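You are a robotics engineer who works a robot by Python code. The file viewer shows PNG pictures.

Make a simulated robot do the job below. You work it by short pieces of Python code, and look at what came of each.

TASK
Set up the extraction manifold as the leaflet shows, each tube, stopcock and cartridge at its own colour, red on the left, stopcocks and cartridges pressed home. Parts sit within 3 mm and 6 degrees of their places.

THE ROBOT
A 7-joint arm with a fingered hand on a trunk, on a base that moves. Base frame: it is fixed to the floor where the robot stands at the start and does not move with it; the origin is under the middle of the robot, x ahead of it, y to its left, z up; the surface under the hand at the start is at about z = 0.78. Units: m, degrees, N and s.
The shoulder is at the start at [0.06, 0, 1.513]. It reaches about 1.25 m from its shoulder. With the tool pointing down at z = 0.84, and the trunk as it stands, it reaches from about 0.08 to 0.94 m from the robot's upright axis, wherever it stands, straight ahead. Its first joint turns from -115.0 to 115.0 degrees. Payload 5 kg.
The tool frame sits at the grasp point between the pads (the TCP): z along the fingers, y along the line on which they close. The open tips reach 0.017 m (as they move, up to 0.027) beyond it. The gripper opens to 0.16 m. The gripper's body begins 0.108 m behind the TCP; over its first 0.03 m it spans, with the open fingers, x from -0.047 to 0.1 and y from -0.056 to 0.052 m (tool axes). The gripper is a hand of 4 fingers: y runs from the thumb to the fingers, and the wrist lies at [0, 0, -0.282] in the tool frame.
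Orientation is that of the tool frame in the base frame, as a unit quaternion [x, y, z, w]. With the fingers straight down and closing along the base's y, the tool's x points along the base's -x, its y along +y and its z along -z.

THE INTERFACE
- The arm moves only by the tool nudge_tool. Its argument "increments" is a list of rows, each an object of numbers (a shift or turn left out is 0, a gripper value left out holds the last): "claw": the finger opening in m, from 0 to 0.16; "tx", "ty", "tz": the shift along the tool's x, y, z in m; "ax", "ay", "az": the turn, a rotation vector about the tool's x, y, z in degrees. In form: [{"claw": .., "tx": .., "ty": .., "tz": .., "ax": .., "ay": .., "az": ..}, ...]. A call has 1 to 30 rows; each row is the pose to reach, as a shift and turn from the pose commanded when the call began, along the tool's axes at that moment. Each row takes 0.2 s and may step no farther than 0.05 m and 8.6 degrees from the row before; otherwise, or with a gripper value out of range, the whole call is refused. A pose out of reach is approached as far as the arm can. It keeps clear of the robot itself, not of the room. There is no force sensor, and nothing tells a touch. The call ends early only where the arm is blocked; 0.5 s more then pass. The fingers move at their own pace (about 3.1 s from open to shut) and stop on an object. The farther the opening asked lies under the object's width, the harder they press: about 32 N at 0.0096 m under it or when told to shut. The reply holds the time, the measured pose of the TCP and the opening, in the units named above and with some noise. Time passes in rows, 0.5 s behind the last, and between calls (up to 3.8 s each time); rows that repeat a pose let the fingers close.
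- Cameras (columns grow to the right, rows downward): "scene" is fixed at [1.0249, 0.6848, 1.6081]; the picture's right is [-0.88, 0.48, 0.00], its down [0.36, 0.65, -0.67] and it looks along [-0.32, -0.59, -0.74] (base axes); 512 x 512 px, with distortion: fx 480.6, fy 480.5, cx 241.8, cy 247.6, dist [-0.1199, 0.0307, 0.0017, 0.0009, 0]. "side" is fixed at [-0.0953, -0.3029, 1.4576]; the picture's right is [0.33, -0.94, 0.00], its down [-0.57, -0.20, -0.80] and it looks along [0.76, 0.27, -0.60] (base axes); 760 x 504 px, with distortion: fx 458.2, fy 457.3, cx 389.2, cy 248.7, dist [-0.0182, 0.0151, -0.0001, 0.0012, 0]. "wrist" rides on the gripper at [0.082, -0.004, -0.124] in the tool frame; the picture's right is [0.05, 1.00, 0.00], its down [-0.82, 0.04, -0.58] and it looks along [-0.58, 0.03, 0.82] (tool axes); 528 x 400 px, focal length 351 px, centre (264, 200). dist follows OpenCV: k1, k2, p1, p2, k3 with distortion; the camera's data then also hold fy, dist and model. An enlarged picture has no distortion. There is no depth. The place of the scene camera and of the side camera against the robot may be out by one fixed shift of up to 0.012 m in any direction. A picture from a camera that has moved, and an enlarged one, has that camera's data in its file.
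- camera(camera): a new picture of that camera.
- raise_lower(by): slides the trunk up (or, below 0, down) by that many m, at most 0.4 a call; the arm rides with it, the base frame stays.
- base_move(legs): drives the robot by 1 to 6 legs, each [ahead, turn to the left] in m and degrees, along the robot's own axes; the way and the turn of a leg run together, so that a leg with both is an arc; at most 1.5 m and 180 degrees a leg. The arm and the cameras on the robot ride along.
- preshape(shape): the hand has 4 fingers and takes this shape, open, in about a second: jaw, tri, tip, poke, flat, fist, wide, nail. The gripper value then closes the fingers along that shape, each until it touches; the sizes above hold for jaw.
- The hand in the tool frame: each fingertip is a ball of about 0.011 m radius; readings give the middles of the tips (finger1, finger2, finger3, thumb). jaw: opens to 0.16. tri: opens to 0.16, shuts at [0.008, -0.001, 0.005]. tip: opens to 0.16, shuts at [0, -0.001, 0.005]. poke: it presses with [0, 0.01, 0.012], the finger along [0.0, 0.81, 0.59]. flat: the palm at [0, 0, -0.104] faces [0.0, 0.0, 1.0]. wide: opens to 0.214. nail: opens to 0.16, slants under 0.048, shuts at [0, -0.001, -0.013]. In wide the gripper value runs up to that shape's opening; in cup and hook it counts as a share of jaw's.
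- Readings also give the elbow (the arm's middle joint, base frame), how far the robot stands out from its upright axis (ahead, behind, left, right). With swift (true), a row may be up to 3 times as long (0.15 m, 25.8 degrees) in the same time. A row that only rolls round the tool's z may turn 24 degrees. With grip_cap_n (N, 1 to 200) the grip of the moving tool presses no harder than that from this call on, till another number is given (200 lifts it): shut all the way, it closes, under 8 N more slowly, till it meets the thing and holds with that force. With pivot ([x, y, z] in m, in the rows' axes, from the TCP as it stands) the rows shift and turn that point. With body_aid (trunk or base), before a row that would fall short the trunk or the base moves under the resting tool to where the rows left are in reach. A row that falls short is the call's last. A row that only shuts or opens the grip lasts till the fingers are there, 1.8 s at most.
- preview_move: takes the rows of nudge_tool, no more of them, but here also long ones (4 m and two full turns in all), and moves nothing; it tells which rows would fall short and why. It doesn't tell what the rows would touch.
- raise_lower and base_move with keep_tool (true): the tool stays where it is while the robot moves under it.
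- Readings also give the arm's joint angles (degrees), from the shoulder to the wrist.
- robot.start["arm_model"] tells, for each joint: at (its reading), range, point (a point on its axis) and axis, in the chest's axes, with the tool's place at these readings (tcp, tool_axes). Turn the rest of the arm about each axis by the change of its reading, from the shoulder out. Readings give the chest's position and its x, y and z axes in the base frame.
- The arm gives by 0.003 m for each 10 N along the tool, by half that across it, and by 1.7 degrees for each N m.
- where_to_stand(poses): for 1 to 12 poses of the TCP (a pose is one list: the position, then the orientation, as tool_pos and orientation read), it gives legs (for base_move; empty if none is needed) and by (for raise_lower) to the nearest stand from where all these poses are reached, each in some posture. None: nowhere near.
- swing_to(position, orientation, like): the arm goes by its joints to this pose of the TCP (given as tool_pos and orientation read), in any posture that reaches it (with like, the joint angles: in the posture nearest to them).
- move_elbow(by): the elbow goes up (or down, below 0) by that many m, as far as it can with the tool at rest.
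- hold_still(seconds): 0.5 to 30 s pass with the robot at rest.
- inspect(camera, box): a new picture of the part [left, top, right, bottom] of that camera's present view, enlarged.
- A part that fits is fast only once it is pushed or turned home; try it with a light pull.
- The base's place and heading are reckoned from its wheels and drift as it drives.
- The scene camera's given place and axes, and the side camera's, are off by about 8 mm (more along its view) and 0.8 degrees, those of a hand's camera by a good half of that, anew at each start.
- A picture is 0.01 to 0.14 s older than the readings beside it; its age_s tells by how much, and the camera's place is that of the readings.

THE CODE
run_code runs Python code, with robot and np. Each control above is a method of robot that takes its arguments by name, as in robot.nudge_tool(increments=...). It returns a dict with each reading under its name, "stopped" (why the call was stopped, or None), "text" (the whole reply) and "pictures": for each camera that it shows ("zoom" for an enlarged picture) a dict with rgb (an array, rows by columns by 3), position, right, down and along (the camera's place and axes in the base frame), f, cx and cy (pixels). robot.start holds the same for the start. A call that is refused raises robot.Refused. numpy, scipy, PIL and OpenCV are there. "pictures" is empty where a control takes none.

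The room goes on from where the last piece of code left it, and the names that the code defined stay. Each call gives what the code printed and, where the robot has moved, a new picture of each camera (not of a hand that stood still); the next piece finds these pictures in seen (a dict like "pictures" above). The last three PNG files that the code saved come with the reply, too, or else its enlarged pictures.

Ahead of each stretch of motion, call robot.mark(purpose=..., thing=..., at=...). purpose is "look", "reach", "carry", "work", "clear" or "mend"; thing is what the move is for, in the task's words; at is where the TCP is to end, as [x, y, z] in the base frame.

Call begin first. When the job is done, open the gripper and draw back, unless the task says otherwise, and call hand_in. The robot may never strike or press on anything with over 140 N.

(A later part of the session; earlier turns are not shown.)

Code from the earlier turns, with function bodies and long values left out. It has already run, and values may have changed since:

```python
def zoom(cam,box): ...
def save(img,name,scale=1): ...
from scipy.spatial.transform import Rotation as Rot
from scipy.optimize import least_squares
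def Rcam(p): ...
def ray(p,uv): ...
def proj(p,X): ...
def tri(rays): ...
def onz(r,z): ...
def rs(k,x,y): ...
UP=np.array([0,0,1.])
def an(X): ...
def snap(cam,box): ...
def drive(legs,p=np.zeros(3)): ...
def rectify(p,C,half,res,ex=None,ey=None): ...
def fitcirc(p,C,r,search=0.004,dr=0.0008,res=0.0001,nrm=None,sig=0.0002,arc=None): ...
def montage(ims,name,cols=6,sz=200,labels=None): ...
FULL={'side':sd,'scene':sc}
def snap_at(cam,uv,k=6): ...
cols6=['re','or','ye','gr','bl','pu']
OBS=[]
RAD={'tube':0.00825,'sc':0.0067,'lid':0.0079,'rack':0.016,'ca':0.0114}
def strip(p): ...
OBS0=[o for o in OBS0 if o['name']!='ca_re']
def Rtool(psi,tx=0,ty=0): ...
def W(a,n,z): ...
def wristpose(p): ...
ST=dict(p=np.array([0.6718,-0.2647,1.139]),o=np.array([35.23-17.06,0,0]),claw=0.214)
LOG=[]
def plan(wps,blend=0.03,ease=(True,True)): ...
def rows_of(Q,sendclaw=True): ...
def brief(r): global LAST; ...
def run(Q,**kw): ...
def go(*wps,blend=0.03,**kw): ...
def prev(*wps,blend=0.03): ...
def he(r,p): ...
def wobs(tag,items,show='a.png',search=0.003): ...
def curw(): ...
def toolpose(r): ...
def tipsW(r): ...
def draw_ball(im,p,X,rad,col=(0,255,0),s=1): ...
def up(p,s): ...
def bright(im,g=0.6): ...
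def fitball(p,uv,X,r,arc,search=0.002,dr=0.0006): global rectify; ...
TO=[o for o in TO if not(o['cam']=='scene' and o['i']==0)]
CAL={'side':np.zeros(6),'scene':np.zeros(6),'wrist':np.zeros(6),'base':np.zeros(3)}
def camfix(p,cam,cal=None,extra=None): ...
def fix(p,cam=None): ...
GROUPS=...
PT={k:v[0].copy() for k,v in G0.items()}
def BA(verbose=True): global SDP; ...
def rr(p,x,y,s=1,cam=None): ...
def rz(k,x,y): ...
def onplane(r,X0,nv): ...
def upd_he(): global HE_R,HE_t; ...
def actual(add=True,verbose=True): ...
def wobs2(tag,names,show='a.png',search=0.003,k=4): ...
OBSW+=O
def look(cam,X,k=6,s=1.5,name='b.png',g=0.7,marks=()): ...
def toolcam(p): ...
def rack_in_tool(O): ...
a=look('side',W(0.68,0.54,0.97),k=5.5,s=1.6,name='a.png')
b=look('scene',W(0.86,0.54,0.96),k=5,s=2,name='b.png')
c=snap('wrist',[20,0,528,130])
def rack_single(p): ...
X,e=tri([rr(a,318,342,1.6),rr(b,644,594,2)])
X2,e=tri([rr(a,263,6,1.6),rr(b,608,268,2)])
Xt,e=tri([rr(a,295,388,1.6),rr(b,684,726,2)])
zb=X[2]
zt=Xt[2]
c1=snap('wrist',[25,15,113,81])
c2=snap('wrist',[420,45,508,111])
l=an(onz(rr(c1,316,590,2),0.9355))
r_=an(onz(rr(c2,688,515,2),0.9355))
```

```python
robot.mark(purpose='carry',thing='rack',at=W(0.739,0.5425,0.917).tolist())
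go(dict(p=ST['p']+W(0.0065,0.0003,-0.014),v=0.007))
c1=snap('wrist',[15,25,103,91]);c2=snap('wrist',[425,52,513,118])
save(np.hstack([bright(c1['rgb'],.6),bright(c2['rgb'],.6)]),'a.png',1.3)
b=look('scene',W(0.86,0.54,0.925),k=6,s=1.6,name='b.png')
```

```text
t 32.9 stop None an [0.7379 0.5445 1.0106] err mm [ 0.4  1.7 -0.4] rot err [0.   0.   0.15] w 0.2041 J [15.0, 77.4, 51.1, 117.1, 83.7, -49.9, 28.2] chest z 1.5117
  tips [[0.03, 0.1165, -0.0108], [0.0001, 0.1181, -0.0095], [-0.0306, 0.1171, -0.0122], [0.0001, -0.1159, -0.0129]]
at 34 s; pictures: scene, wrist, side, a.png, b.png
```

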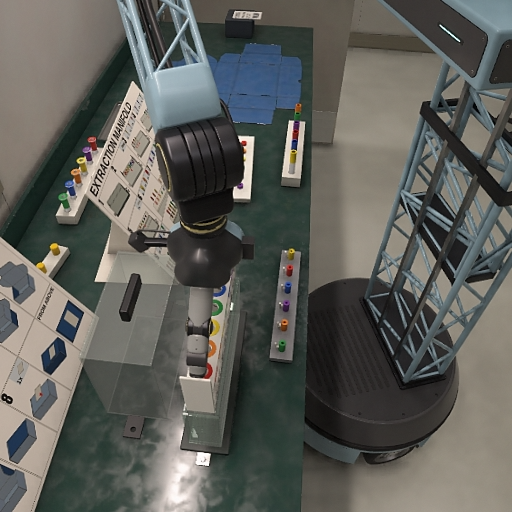

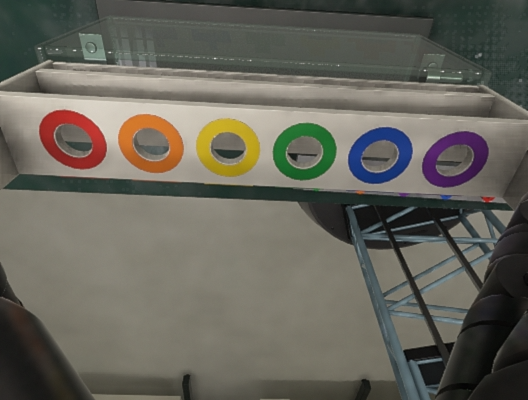

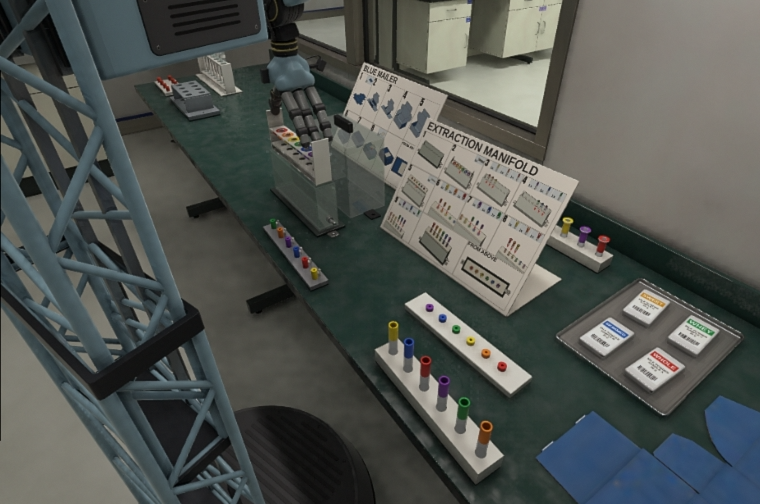

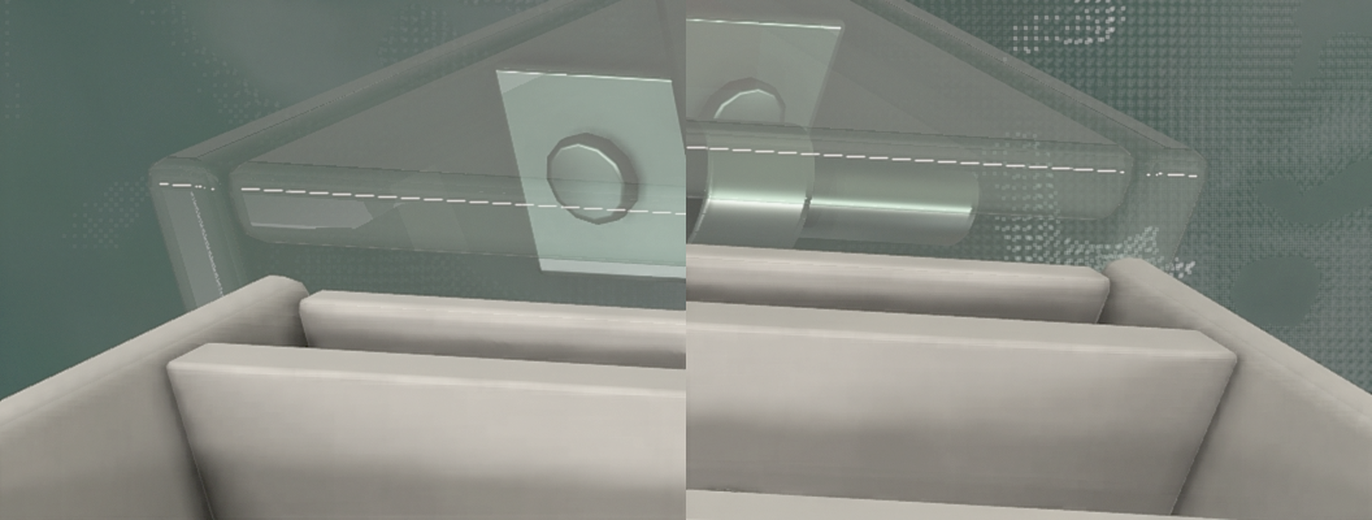

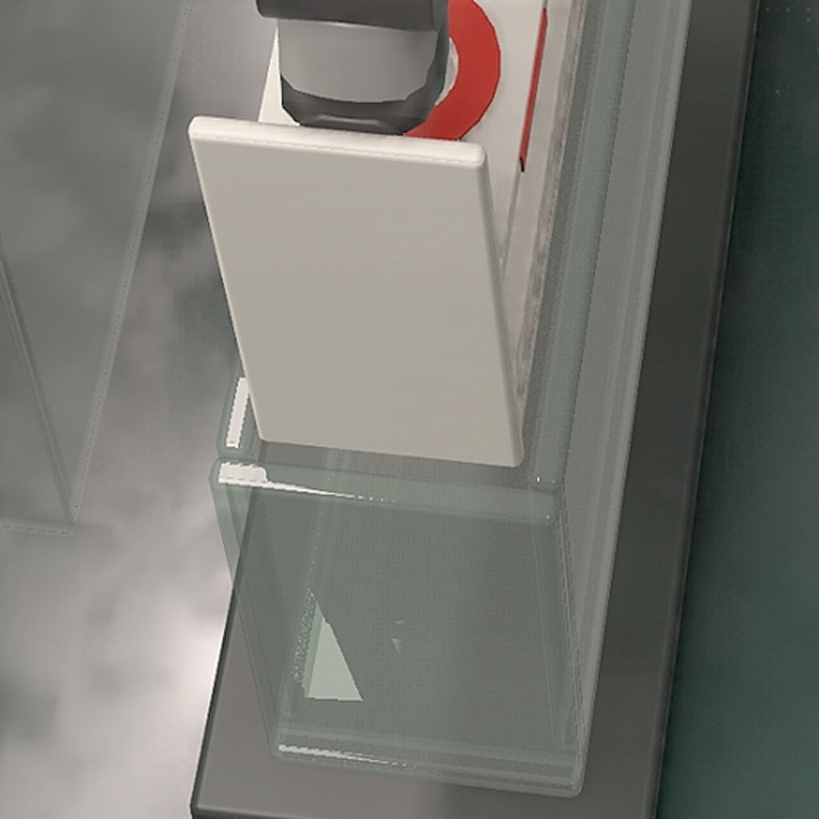

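```python
p0=ST['p'].copy()
go(dict(p=p0+W(0.0017,0,-0.001),v=0.002),dict(p=p0+W(0.0017,0,-0.016),v=0.004),blend=0.001)
print(rack_single(curw()))
```

```text
t 38.6 stop None an [0.7399 0.5433 0.9965] err mm [0.7 0.5 1.5] rot err [-0.08  0.51  0.15] w 0.203 J [15.0, 78.9, 50.5, 116.4, 81.8, -49.5, 28.8] chest z 1.5105
  tips [[0.03, 0.1165, -0.0108], [-0.0004, 0.1162, -0.0088], [-0.0306, 0.1171, -0.0122], [0.0006, -0.1172, -0.0135]]
[-0.0026 -0.0026  0.0323  0.0054 -0.0305]
at 39 s; pictures: scene, wrist, side
```

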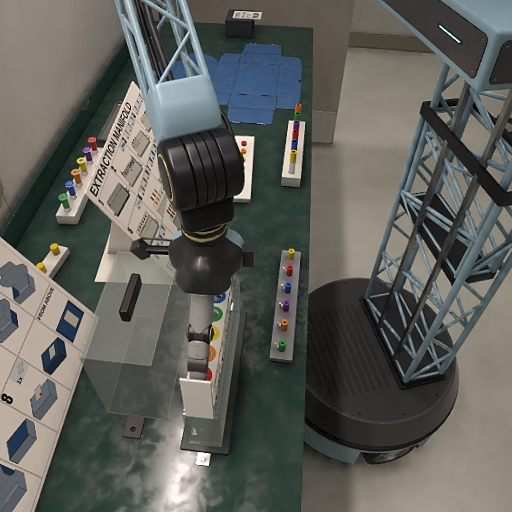

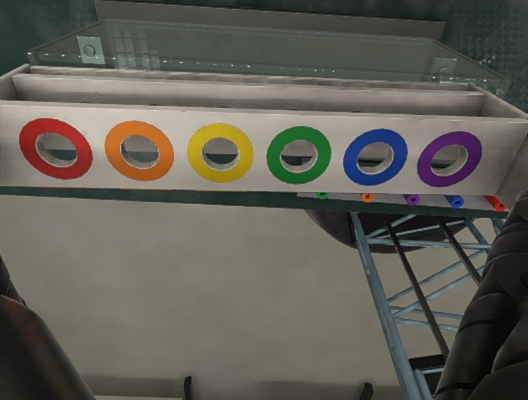

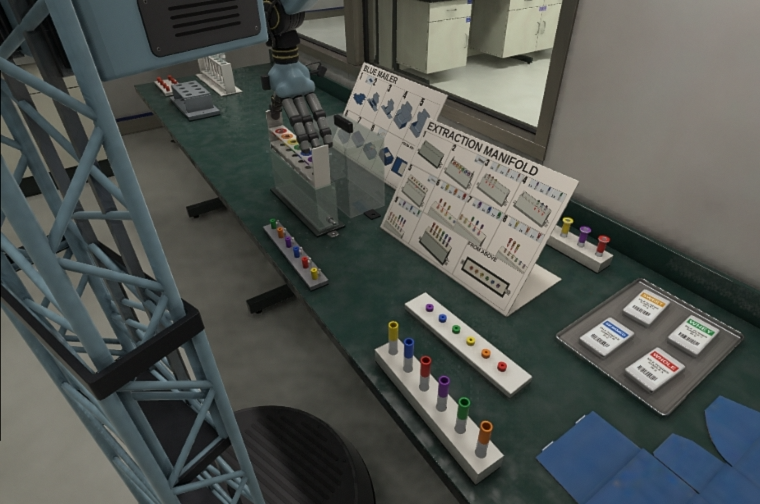

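```python
def rack_single(p,v=None,search=0.005):
    v=np.array([-0.0017,0.0,0.0328,0,0]) if v is None else v
    pw_=fix(p,'wrist');t,R=wristpose(p);O=[]
    for i in range(6):
        f=fitcirc(pw_,t+R@(v[:3]+(i-2.5)*0.038*np.array([v[3],1,v[4]])),0.016,search=search,dr=0.0008,sig=0.0004);O.append(dict(p=p,uv=f['uv']))
    return rack_in_tool(O)
print(rack_single(seen['wrist'],np.array([-0.0017,-0.002,0.028,0,0.04])))
c1=snap('wrist',[5,30,93,96]);c2=snap('wrist',[430,55,518,121])
save(np.hstack([bright(c1['rgb'],.6),bright(c2['rgb'],.6)]),'a.png',1.3)
b=look('scene',W(0.86,0.54,0.925),k=6,s=1.6,name='b.png')
a=look('side',W(0.68,0.54,0.95),k=5.5,s=1.6,name='c.png')
```

```text
[-0.0015 -0.0022  0.0274 -0.0015  0.0479]
at 42 s; pictures: a.png, b.png, c.png
```

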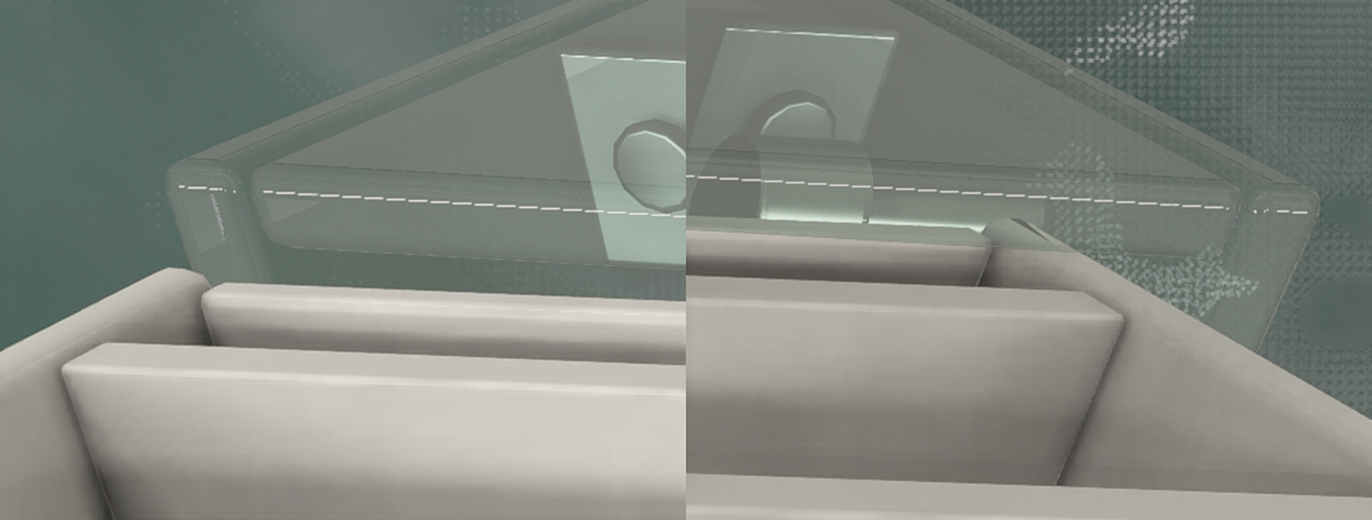

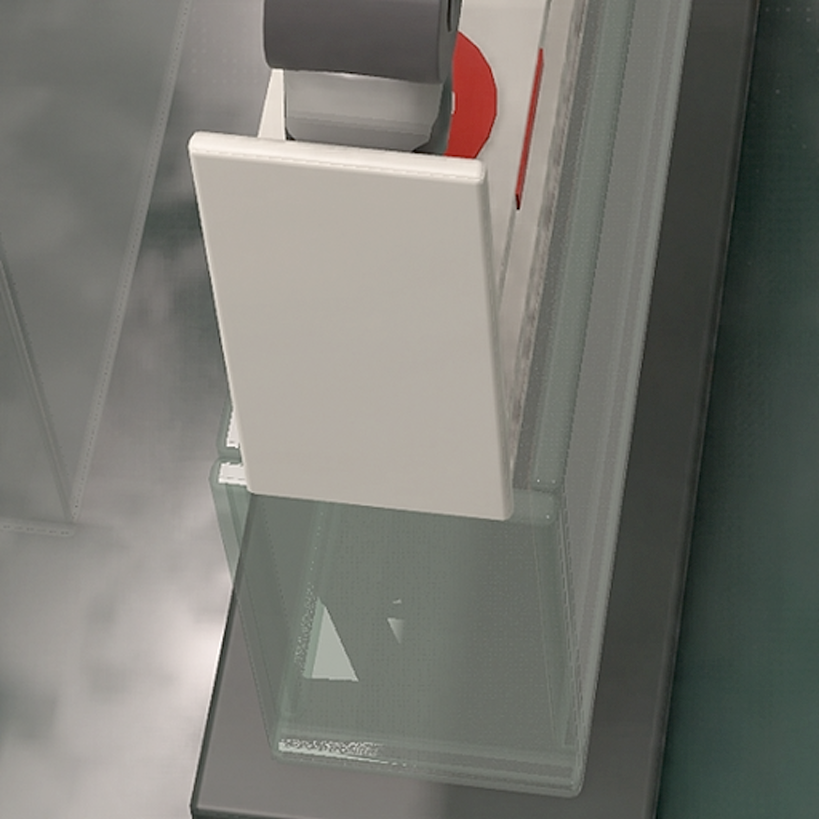

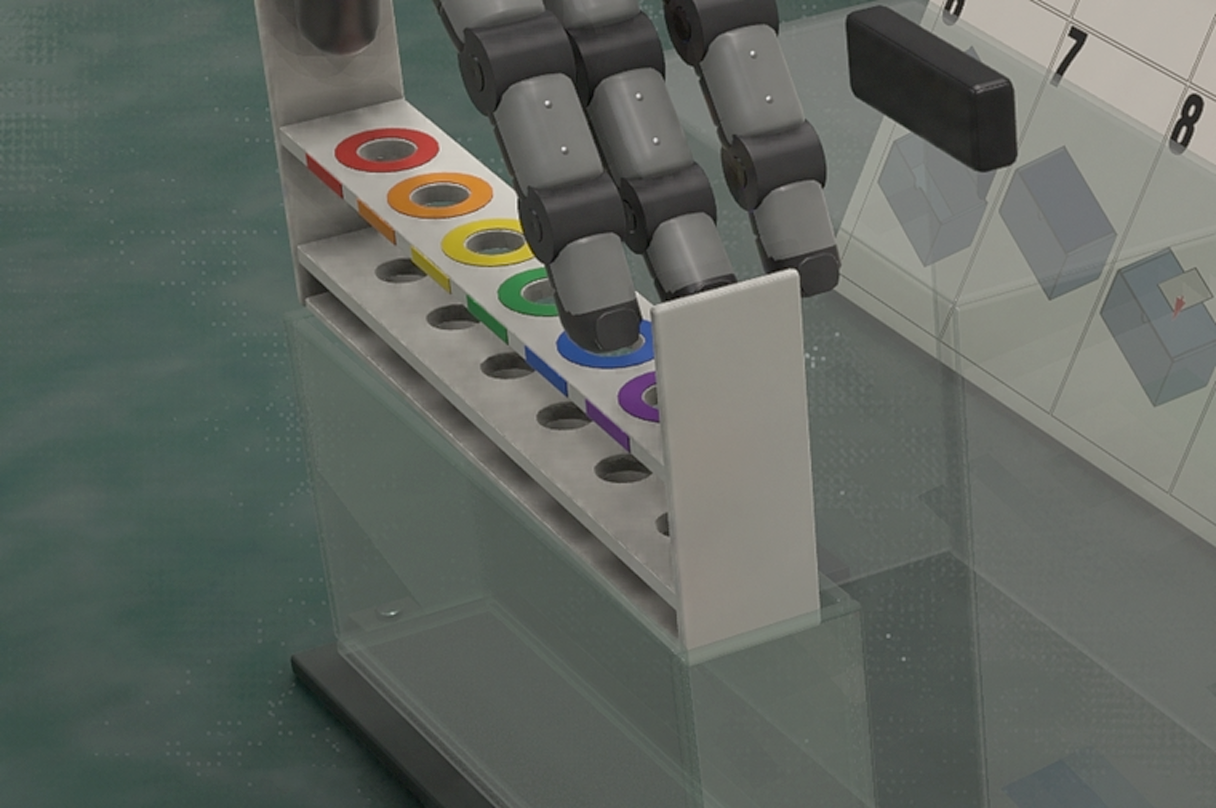

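```python
robot.mark(purpose='mend',thing='rack',at=W(0.735,0.543,0.985).tolist())
v=rack_single(curw(),np.array([-0.0015,-0.0022,0.0274,0,0.048]));print(v)
R=Rtool(*ST['o']);p0=ST['p'].copy();o0=ST['o'].copy()
d=np.array([0,1,v[4]]);d/=np.linalg.norm(d);dn=np.array([0,-d[2],d[1]])
piv_t=v[:3]-0.131*d+0.061*dn;piv=p0+R@piv_t;print(an(piv))
def pose_piv(shift,tx):
    o=np.array([o0[0],tx,0]);return dict(p=piv+shift-Rtool(*o)@piv_t,o=o)
w1=pose_piv(W(-0.001,0,0.002),-1.0);w2=pose_piv(W(-0.0092,0,0.002),-1.2);w3=pose_piv(W(-0.0092,0,-0.008),-2.0)
for w_ in(w1,w2,w3): w_['v']=0.003;print(an(w_['p']), an(w_['p']+Rtool(*w_['o'])@(piv_t+0.262*d)))
```

```text
[-0.0015 -0.0018  0.0273 -0.0015  0.046 ]
[0.8747 0.542  0.9128]
[0.7397 0.5428 0.9994] [0.6118 0.5407 0.9073]
[0.7318 0.5428 0.9998] [0.6036 0.5407 0.9082]
[0.733  0.5428 0.9917] [0.6035 0.5407 0.9019]
at 42 s; pictures: none, as the robot has not moved
```

```python
w2=pose_piv(W(-0.0087,0,0.002),-1.2);w3=pose_piv(W(-0.0087,0,-0.008),-2.0);w2['v']=0.004;w3['v']=0.003
go(w1,w2,w3,blend=0.001)
print(rack_single(curw(),v))
c1=snap('wrist',[0,35,88,101]);c2=snap('wrist',[440,55,528,121])
save(np.hstack([bright(c1['rgb'],.6),bright(c2['rgb'],.6)]),'a.png',1.3)
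b=look('scene',W(0.86,0.54,0.925),k=6,s=1.6,name='b.png')
```

```text
t 46.3 stop None an [0.7333 0.5448 0.9914] err mm [-0.2  2.  -0.3] rot err [ 0.16  0.26 -0.11] w 0.2038 J [14.1, 78.9, 49.9, 115.5, 83.7, -50.8, 28.0] chest z 1.5105
  tips [[0.03, 0.1165, -0.0108], [-0.0001, 0.1177, -0.0076], [-0.0306, 0.1171, -0.0122], [0.0006, -0.1172, -0.0135]]
[-0.0021 -0.002   0.0278 -0.0011  0.0449]
at 49 s; pictures: scene, wrist, side, a.png, b.png
```

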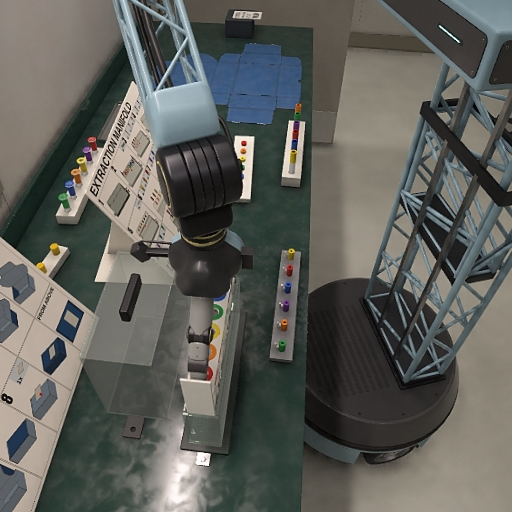

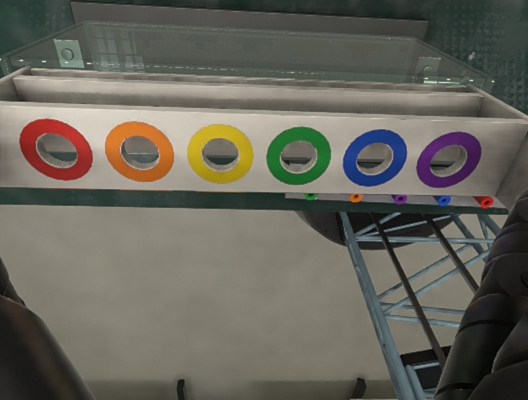

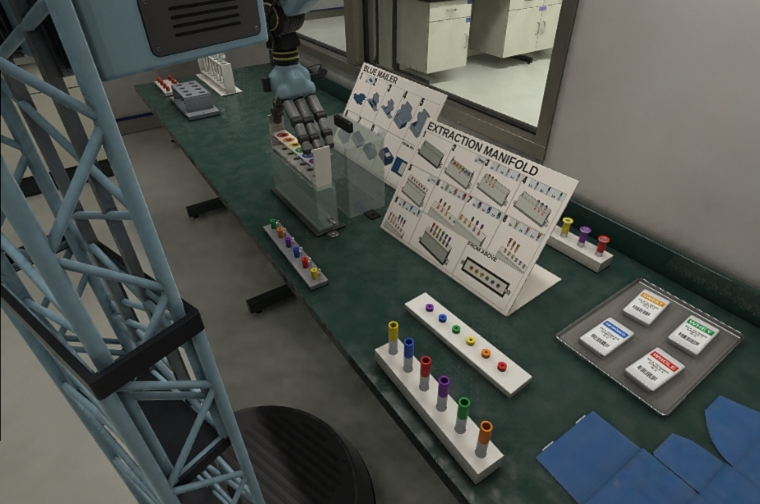

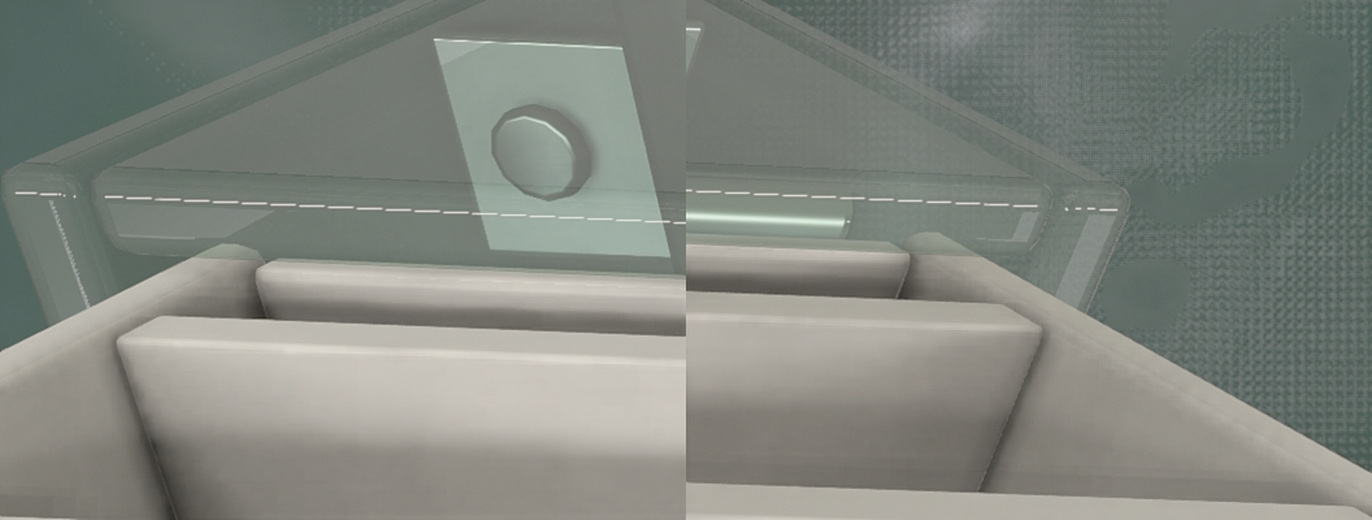

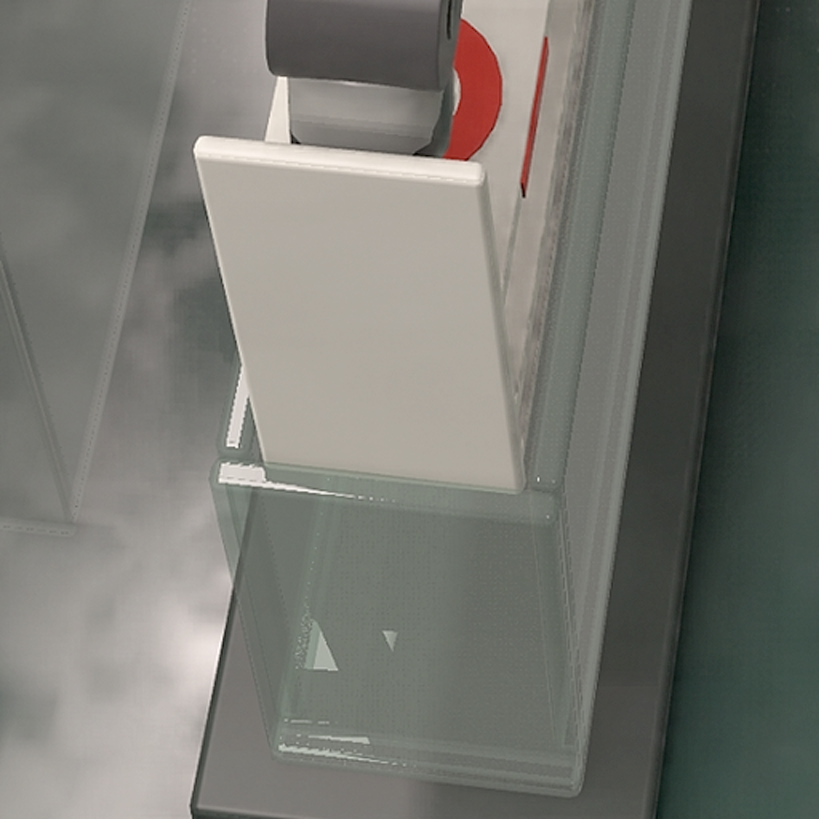

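```python
robot.mark(purpose='carry',thing='rack',at=W(0.7345,0.543,0.91).tolist())
w4=pose_piv(W(-0.0077,0,-0.02),-2.55);w4['v']=0.007
w5=dict(p=w4['p']*[1,1,0]+[0,0,0.9105],v=0.014)
print(an(w4['p']))
go(w4,w5,blend=0.003)
print(rack_single(curw(),v))
a=look('side',W(0.66,0.54,0.89),k=5.5,s=1.6,name='c.png')
```

```text
[0.7353 0.5428 0.9809]
t 51.6 stop None an [0.7357 0.5443 0.9088] err mm [ 0.4  1.5 -1.7] rot err [ 0.06  0.12 -0.11] w 0.2033 J [11.0, 86.1, 45.1, 109.2, 78.3, -48.6, 29.3] chest z 1.5113
  tips [[0.03, 0.1165, -0.0108], [-0.0001, 0.1177, -0.0076], [-0.0306, 0.1171, -0.0122], [0.0006, -0.1172, -0.0135]]
[-0.0022 -0.0019  0.028  -0.0014  0.0453]
at 54 s; pictures: scene, wrist, side, c.png
```

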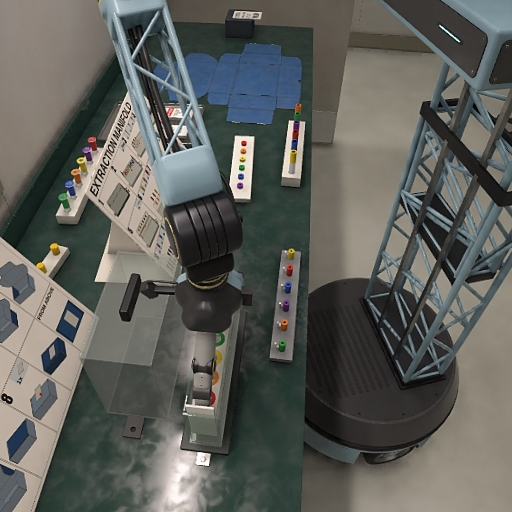

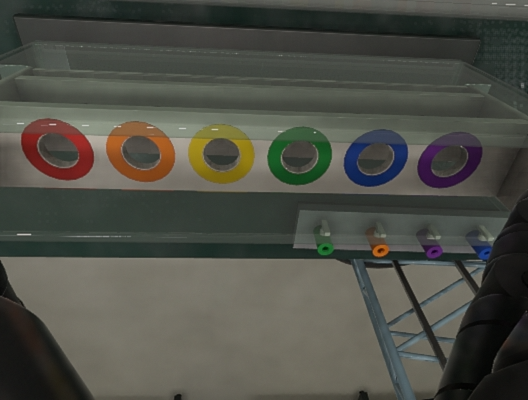

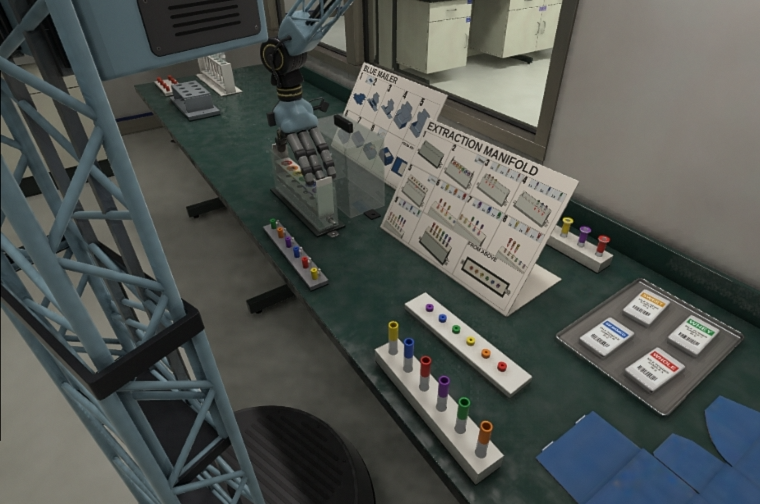

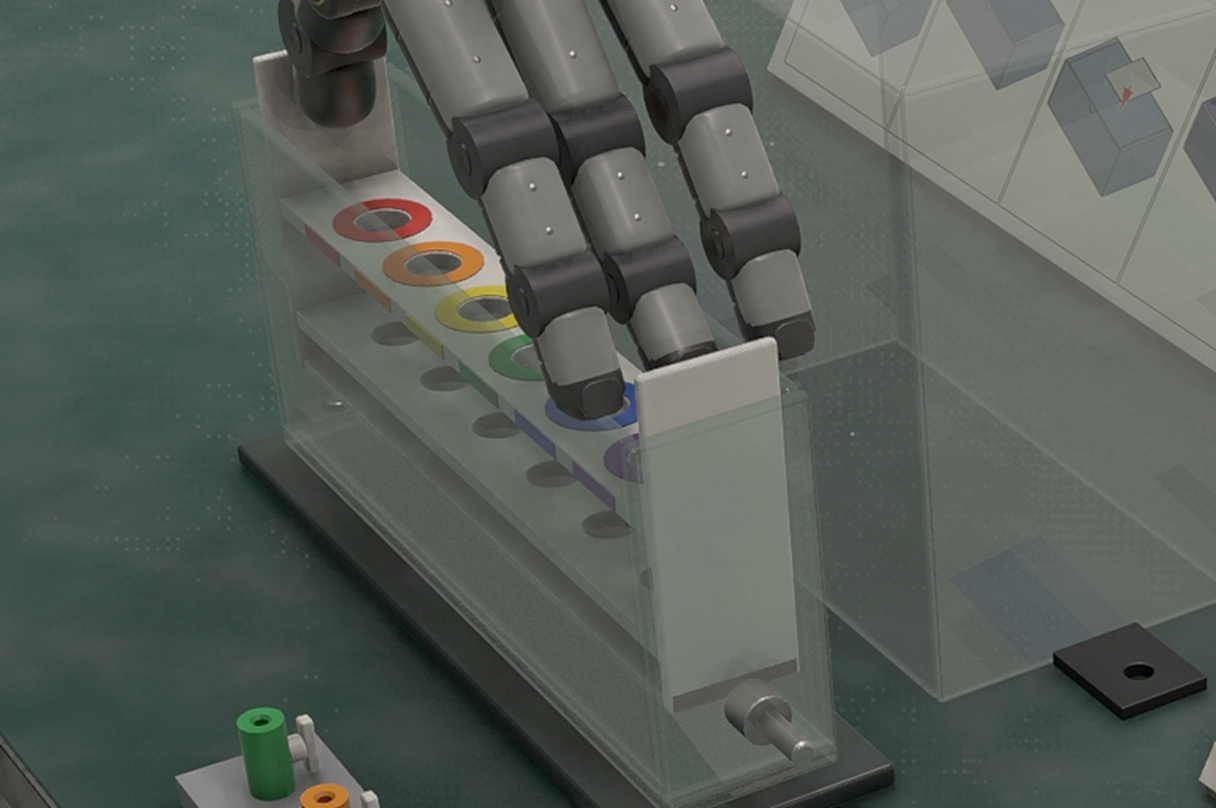

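```python
robot.mark(purpose='clear',thing='rack',at=W(0.735,0.543,0.99).tolist())
q=np.r_[ST['p'],ST['o'],0.195]
Q=[q,q]
s0=dict(ST);ST['claw']=0.195
Q2=plan([dict(p=W(0.735,0.543,0.99),o=[-180,0,0],claw=0.16,v=0.03)]);ST.update(s0)
run(np.r_[Q,Q2])
```

```text
t 56.0 stop None an [0.7348 0.544  0.9907] err mm [-0.2  1.   0.7] rot err [0.   0.   0.21] w 0.1646 J [14.9, 79.3, 49.9, 116.2, 81.6, -49.5, 28.6] chest z 1.5116
  tips [[0.0302, 0.0918, 0.0043], [0.0002, 0.0912, 0.0058], [-0.0297, 0.0914, 0.0049], [0.0, -0.0954, 0.003]]
at 56 s; pictures: scene, wrist, side
```

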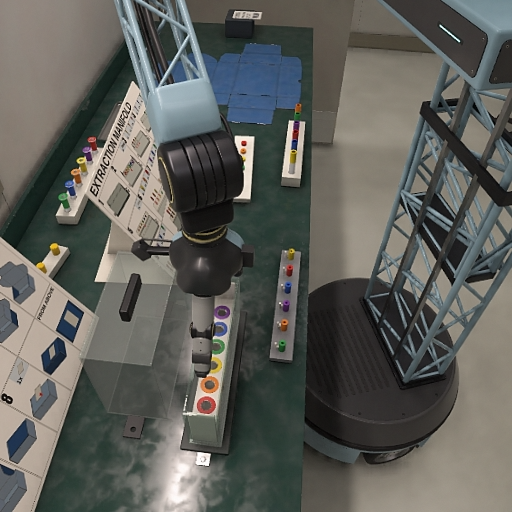

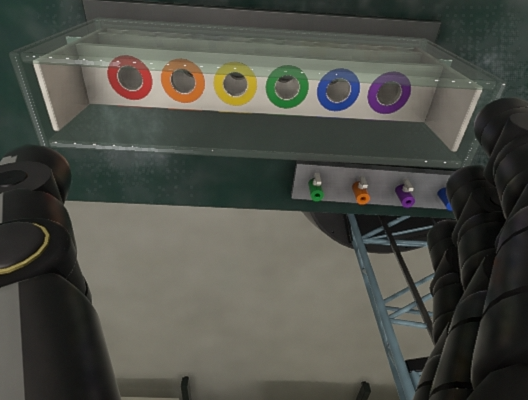

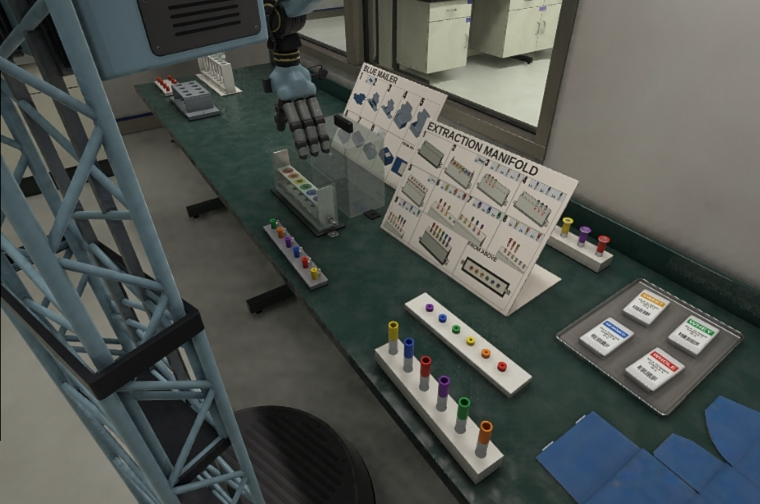

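```python
t,R=actual()
for i,c in enumerate(cols6): PT['rack2_'+c]=W(0.7355-(i-2.5)*0.038,0.5435,0.853)
GROUPS['rack2']=['rack2_'+c for c in cols6]
O=wobs2('w4',GROUPS['rack2']+['sc_gr','sc_or','sc_pu'],search=0.005)
def fobs(cam,names,show='b.png',search=0.004,dr=0.0004):
    out=[];vs=[];lb=[]
    for nm in names:
        r_=RAD[nm.split('_')[0].rstrip('0123456789')]
        p=snap_at(cam,proj(fix(FULL[cam],cam),PT[nm])[0]);f=fitcirc(fix(p),PT[nm],r_,search=search,dr=dr,sig=0.0003)
        out.append(dict(name=nm,cam=cam,p=strip(p),uv=f['uv'],r=f['r'],inl=f['inl'],C=f['C']));vs.append(f['vis']);lb.append('%s %.2f %.2f'%(nm,f['r']*1e3,f['inl']))
        print(cam,nm,np.round(an(f['C']-PT[nm])*1e3,2),round(f['r']*1e3,2),round(f['inl'],2))
    if show: montage(vs,show,labels=lb)
    return out
Oa=fobs('scene',GROUPS['rack2']+['lid_pu'],'b.png');Ob=fobs('side',GROUPS['rack2'][:5],'c.png',search=0.006)
```

```text
actual [0.7355 0.5445 0.9901] err [0.47 1.51 0.09] rot [0.06 0.01 0.02] he [  82.1   -4.9 -123.1]
rack2_re [ 3.32 -0.66  0.  ] 16.13 1.0
rack2_or [ 2.86 -0.9   0.  ] 16.13 1.0
rack2_ye [ 2.48 -1.11  0.  ] 16.1 1.0
rack2_gr [ 2.16 -1.38  0.  ] 16.07 1.0
rack2_bl [ 1.83 -1.62  0.  ] 16.06 1.0
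rack2_pu [ 1.58 -1.87  0.  ] 16.07 1.0
sc_gr [ 4.59 -1.82  0.  ] 6.72 0.86
sc_or [ 4.54 -1.8   0.  ] 6.73 0.78
sc_pu [ 4.58 -1.8   0.  ] 6.73 0.89
scene rack2_re [-4.4   2.23  0.  ] 15.98 0.94
scene rack2_or [-4.37  2.1   0.  ] 15.97 0.97
scene rack2_ye [-4.16  1.82  0.  ] 16.05 0.6
scene rack2_gr [-4.18  1.77  0.  ] 16.04 0.65
scene rack2_bl [-4.08  1.56  0.  ] 16.0 0.69
scene rack2_pu [-3.91  1.23  0.  ] 16.02 0.83
scene lid_pu [ 3.65 -2.11  0.  ] 7.59 0.38
side rack2_re [4.92 4.85 0.  ] 16.12 0.74
side rack2_or [4.76 4.54 0.  ] 16.2 0.81
side rack2_ye [5.03 4.49 0.  ] 16.2 0.81
side rack2_gr [5.41 4.41 0.  ] 16.12 0.81
side rack2_bl [5.62 4.3  0.  ] 16.15 0.67
at 56 s; pictures: a.png, b.png, c.png
```

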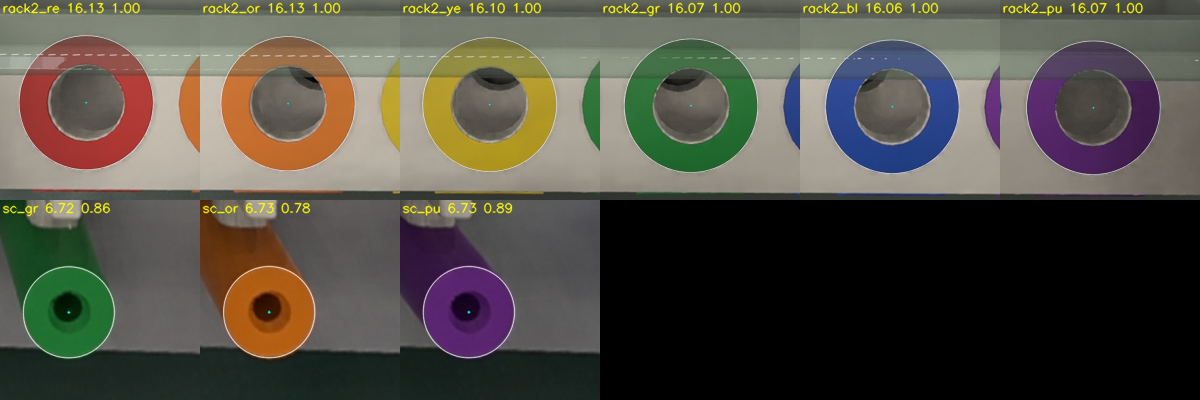

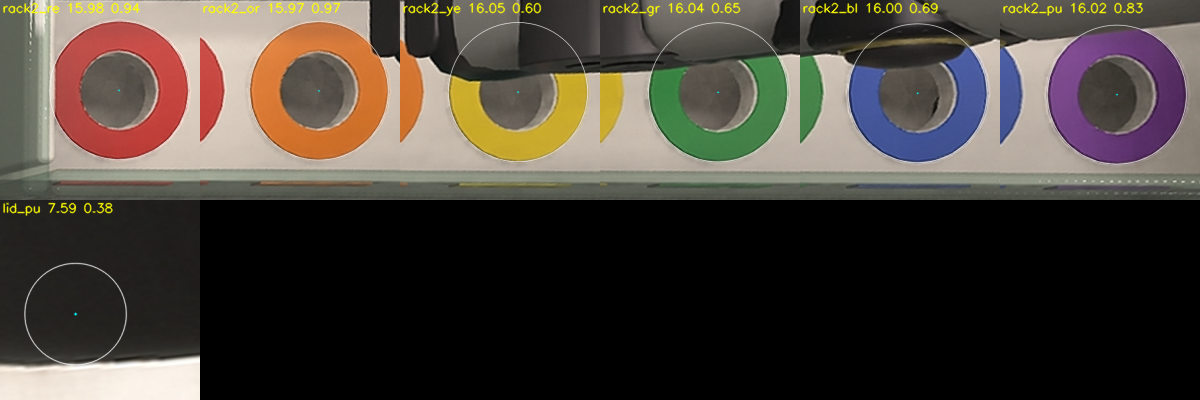

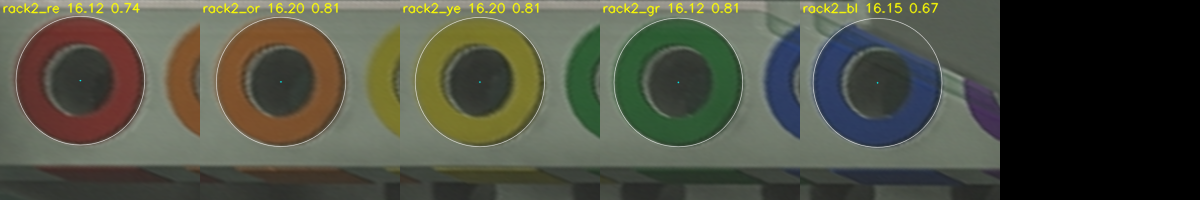

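```python
OBSW+=O;OBS+=Oa[:6]+Ob
TAGST={'w1':LOG[0][0],'w2':LOG[1][0],'w4':dict(ST)}
OFF=np.zeros(6)
PRI=dict(tp=0.0006,tr=0.0012,cp=0.0006,cr=0.0015,pitch=None)
EX={}
def BA(verbose=True):
    global SDP,OFF
    obs=OBS+OBS0+OBSW;names=sorted({o['name'] for o in obs});tags=sorted({o['tag'] for o in OBSW}|{o['tag'] for o in TO})
    ni={n:i for i,n in enumerate(names)};ti={t:i for i,t in enumerate(tags)};al=obs+TO
    pre=[]
    for o in al:
        p=o['p'];d=np.array([(o['uv'][0]-p['cx'])/p['f'],(o['uv'][1]-p['cy'])/p['f'],1]);d/=np.linalg.norm(d)
        e1=np.cross([0,1,0],d);e1/=np.linalg.norm(e1);pre.append((Rcam(p),np.array(p['position'],float),np.array([e1,np.cross(d,e1)])))
    R0=np.array([q[0] for q in pre]);o0=np.array([q[1] for q in pre]);E=np.array([q[2] for q in pre])
    cams=np.array([o['cam'] for o in al]);isw=np.char.startswith(cams,'wrist');istip=np.arange(len(al))>=len(obs)
    tg=np.array([ti.get(o.get('tag'),-1) for o in al]);pi=np.array([ni[o['name']] for o in obs])
    XT=np.array([o['Xt'] for o in TO])
    # per tag: commanded pose, and pose by the camera's readings
    tc=np.array([TAGST[t]['p'] for t in tags]);Rc=np.array([Rtool(*TAGST[t]['o']) for t in tags]);dm=np.zeros((len(tags),6))
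    for t,i in ti.items():
        p=[o['p'] for o in OBSW+TO if o['tag']==t and o['cam']=='wrist'][0];tt,RR=wristpose(p)
        dm[i]=np.r_[tt-tc[i],Rot.from_matrix(RR@Rc[i].T).as_rotvec()]
    sg=np.array([o.get('sig',0.0007 if 'Xt' in o else (0.00012 if o['cam'].startswith('wrist') else 0.0002)) for o in al])
    x0=np.r_[CAL['side'],CAL['scene'],CAL['wrist'],CAL['base'],OFF,dm.ravel(),np.array([PT[n] for n in names]).ravel()]
    nt=27+6*len(tags)
    gi={g:[ni[n] for n in l if n in ni] for g,l in GROUPS.items()}
    def res(x,parts=False):
        P=x[nt:].reshape(-1,3);ex=x[27:nt].reshape(-1,6);R=R0.copy();o=o0.copy()
        tt=tc+ex[:,:3];RR=Rot.from_rotvec(ex[:,3:]).as_matrix()@Rc
        for c,v in(('side',x[:6]),('scene',x[6:12])):
            m=cams==c;o[m]+=v[:3];R[m]=Rot.from_rotvec(v[3:]).as_matrix()@R[m]
        m=cams=='wrist';R[m]=RR[tg[m]]@HE_R;o[m]=tt[tg[m]]+RR[tg[m]]@HE_t
        o[isw]+=R[isw]@x[12:15];R[isw]=R[isw]@Rot.from_rotvec(x[15:18]).as_matrix()
        m=cams=='wrist0';Rz=Rot.from_rotvec([0,0,x[20]]).as_matrix();o[m]=o[m]@Rz.T+[x[18],x[19],0];R[m]=Rz@R[m]
        X=np.r_[P[pi],tt[tg[istip]]+np.einsum('nij,nj->ni',RR[tg[istip]],XT)]
        c=np.einsum('nji,nj->ni',R,X-o);e=np.einsum('nkj,nj->nk',E,c)
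        if parts: return e
        out=[(e/sg[:,None]).ravel(),x[:3]/.012,x[3:6]/.016,x[6:9]/.012,x[9:12]/.016,x[12:15]/.003,x[15:18]/.006,x[18:20]/.01,x[20:21]/.02,x[21:24]/.002,x[24:27]/.004,
             ((ex-dm)[:,:3]/PRI['tp']).ravel(),((ex-dm)[:,3:]/PRI['tr']).ravel(),((ex-x[21:27])[:,:3]/PRI['cp']).ravel(),((ex-x[21:27])[:,3:]/PRI['cr']).ravel()]
        for g,l in gi.items():
            if len(l)<2: continue
            Q=P[l];out.append((Q[:,2]-Q[:,2].mean())/(0.00015 if g in('lid','rack','rack2','sc','ca','tube') else 0.0004))
            if g[:3] in('lid','rac') and len(l)==6:
                out.append((np.diff(Q,2,axis=0)/0.0001).ravel())
                if PRI['pitch']: out.append(np.array([np.linalg.norm(Q[5]-Q[0])-5*PRI['pitch']])/0.0001)
        return np.concatenate(out)
    s=least_squares(res,x0,loss='soft_l1',f_scale=2,x_scale=0.001);x=s.x
    CAL.update(side=x[:6],scene=x[6:12],wrist=x[12:18],base=x[18:21]);OFF=x[21:27]
    for n in names: PT[n]=x[nt:].reshape(-1,3)[ni[n]]
    cov=np.linalg.inv(s.jac.T@s.jac);sd_=np.sqrt(np.diag(cov));e=res(x,True)
    fm=lambda v:np.round(np.r_[an(v[:3])*1e3,np.degrees(an(v[3:]))],2).tolist()
    for t,i in ti.items(): EX[t]=x[27+6*i:33+6*i]
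    if verbose:
        for c,i in(('side',0),('scene',6),('wrist',12)): print(c,np.round(x[i:i+3]*1e3,1),np.round(np.degrees(x[i+3:i+6]),2),'sd',np.round(sd_[i:i+3]*1e3,1),np.round(np.degrees(sd_[i+3:i+6]),2),'rms %.3f'%(np.sqrt((e[(cams==c)&~istip]**2).mean())*1e3))
        print('cost',round(s.cost,1),'OFF',fm(OFF),'tips',np.round(e[istip]*1e3,1).tolist())
        for t,i in list(ti.items())[-int(verbose)*6:]: print(' ',t,'fit',fm(EX[t]),'read',fm(dm[i]))
        print('big',[(o.get('name'),o['cam'],o.get('tag'),np.round(ee*1e3,1).tolist()) for o,ee in zip(obs,e) if np.abs(ee).max()>0.0005])
    SDP={n:sd_[nt:].reshape(-1,3)[ni[n]] for n in names}
for o in TO: o['Xt']=np.array(LOG[0][1]['fingertips'][o['i']])
BA()
def pitches():
    for g,(a_,b_) in dict(lid=('re','pu'),rack=('re','pu'),rack2=('re','pu'),tube=('ye','or'),sc=('ye','gr'),ca=('re','gr')).items():
        print(g,'pitch %.3f'%(np.linalg.norm(PT[g+'_'+a_]-PT[g+'_'+b_])/5*1e3),an(PT[g+'_'+a_]),an(PT[g+'_'+b_]),np.round(SDP[g+'_'+a_]*1e3,1))
pitches()
```

```text
side [ 6.1  3.4 -6. ] [ 0.05 -0.26  0.13] sd [3.1 3.7 1.9] [0.06 0.07 0.23] rms 0.061
scene [12.7  6.7 10. ] [-0.35  0.07 -0.36] sd [3.  1.9 2.3] [0.06 0.08 0.24] rms 0.049
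wrist [1.  0.6 1.1] [-0.01 -0.03  0.1 ] sd [0.7 0.6 0.8] [0.09 0.15 0.2 ] rms 0.011
cost 22.0 OFF [1.05, 1.12, 0.07, -0.07, -0.05, 0.14] tips [[1.0, -0.7], [0.5, 0.3], [-0.3, 0.5], [-0.4, 0.0], [1.3, -1.2], [0.1, 0.1], [0.0, -0.9]]
  w1 fit [1.25, 1.52, -0.36, -0.15, -0.12, 0.25] read [1.62, 1.24, -1.16, -0.17, -0.11, 0.31]
  w2 fit [1.52, 0.68, 0.4, -0.07, -0.01, 0.11] read [1.37, 0.81, 1.02, -0.08, -0.02, 0.12]
  w4 fit [0.52, 1.26, 0.16, 0.01, -0.03, 0.08] read [0.47, 1.51, 0.09, 0.06, 0.01, 0.02]
big []
lid pitch 37.964 [0.0168 0.5656 0.8079] [0.2064 0.5563 0.808 ] [2.2 1.8 0.8]
rack pitch 37.881 [0.3125 0.5698 0.8422] [0.5019 0.571  0.8422] [1.1 0.9 0.7]
rack2 pitch 37.926 [0.8315 0.5452 0.8559] [0.6419 0.5438 0.8559] [1.1 0.9 0.7]
tube pitch 45.917 [0.1492 0.4242 0.8819] [-0.0803  0.4167  0.8818] [1.6 1.6 0.7]
sc pitch 47.911 [0.4345 0.4153 0.8176] [0.6739 0.4236 0.8176] [0.8 0.9 0.7]
ca pitch 47.937 [0.1098 0.98   0.8581] [0.3494 0.9734 0.858 ] [2.6 1.9 0.9]
at 56 s; pictures: none, as the robot has not moved
```

```python
PRI['pitch']=0.038;BA();pitches()
a=look('side',W(0.66,0.54,0.84),k=6,s=1.6,name='a.png',g=0.55)
b=look('scene',W(0.85,0.54,0.85),k=6,s=2,name='b.png')
c=look('side',PT['tube_re']-0.05*UP,k=6,s=1.6,name='c.png')
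```

```text
side [ 4.5  2.7 -5.1] [ 0.07 -0.25  0.11] sd [2.  3.6 1.3] [0.06 0.07 0.23] rms 0.062
scene [13.8  7.4 11.3] [-0.34  0.1  -0.38] sd [2.6 1.4 1.3] [0.06 0.08 0.23] rms 0.048
wrist [0.8 0.5 0.6] [-0.02 -0.05  0.12] sd [0.5 0.6 0.6] [0.08 0.15 0.2 ] rms 0.013
cost 22.6 OFF [1.05, 1.12, 0.1, -0.06, -0.05, 0.13] tips [[1.0, -0.8], [0.4, 0.3], [-0.4, 0.4], [-0.3, 0.1], [1.4, -1.2], [0.1, 0.1], [-0.0, -1.0]]
  w1 fit [1.23, 1.54, -0.21, -0.15, -0.12, 0.25] read [1.62, 1.24, -1.16, -0.17, -0.11, 0.31]
  w2 fit [1.5, 0.7, 0.31, -0.07, -0.01, 0.11] read [1.37, 0.81, 1.02, -0.08, -0.02, 0.12]
  w4 fit [0.55, 1.22, 0.19, 0.01, -0.03, 0.08] read [0.47, 1.51, 0.09, 0.06, 0.01, 0.02]
big []
lid pitch 38.005 [0.0159 0.5654 0.8078] [0.2057 0.5561 0.8079] [1.9 1.3 0.6]
rack pitch 37.994 [0.312  0.5697 0.8421] [0.5019 0.571  0.8421] [0.9 0.7 0.6]
rack2 pitch 38.000 [0.8321 0.5453 0.8558] [0.6421 0.5439 0.8559] [1.  0.7 0.6]
tube pitch 45.998 [0.1484 0.4238 0.8819] [-0.0815  0.4162  0.8819] [1.2 1.5 0.7]
sc pitch 48.007 [0.4343 0.415  0.8175] [0.6741 0.4234 0.8175] [0.5 0.9 0.6]
ca pitch 48.027 [0.1089 0.9805 0.8579] [0.3489 0.974  0.8578] [2.6 0.7 0.7]
at 56 s; pictures: a.png, b.png, c.png
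```

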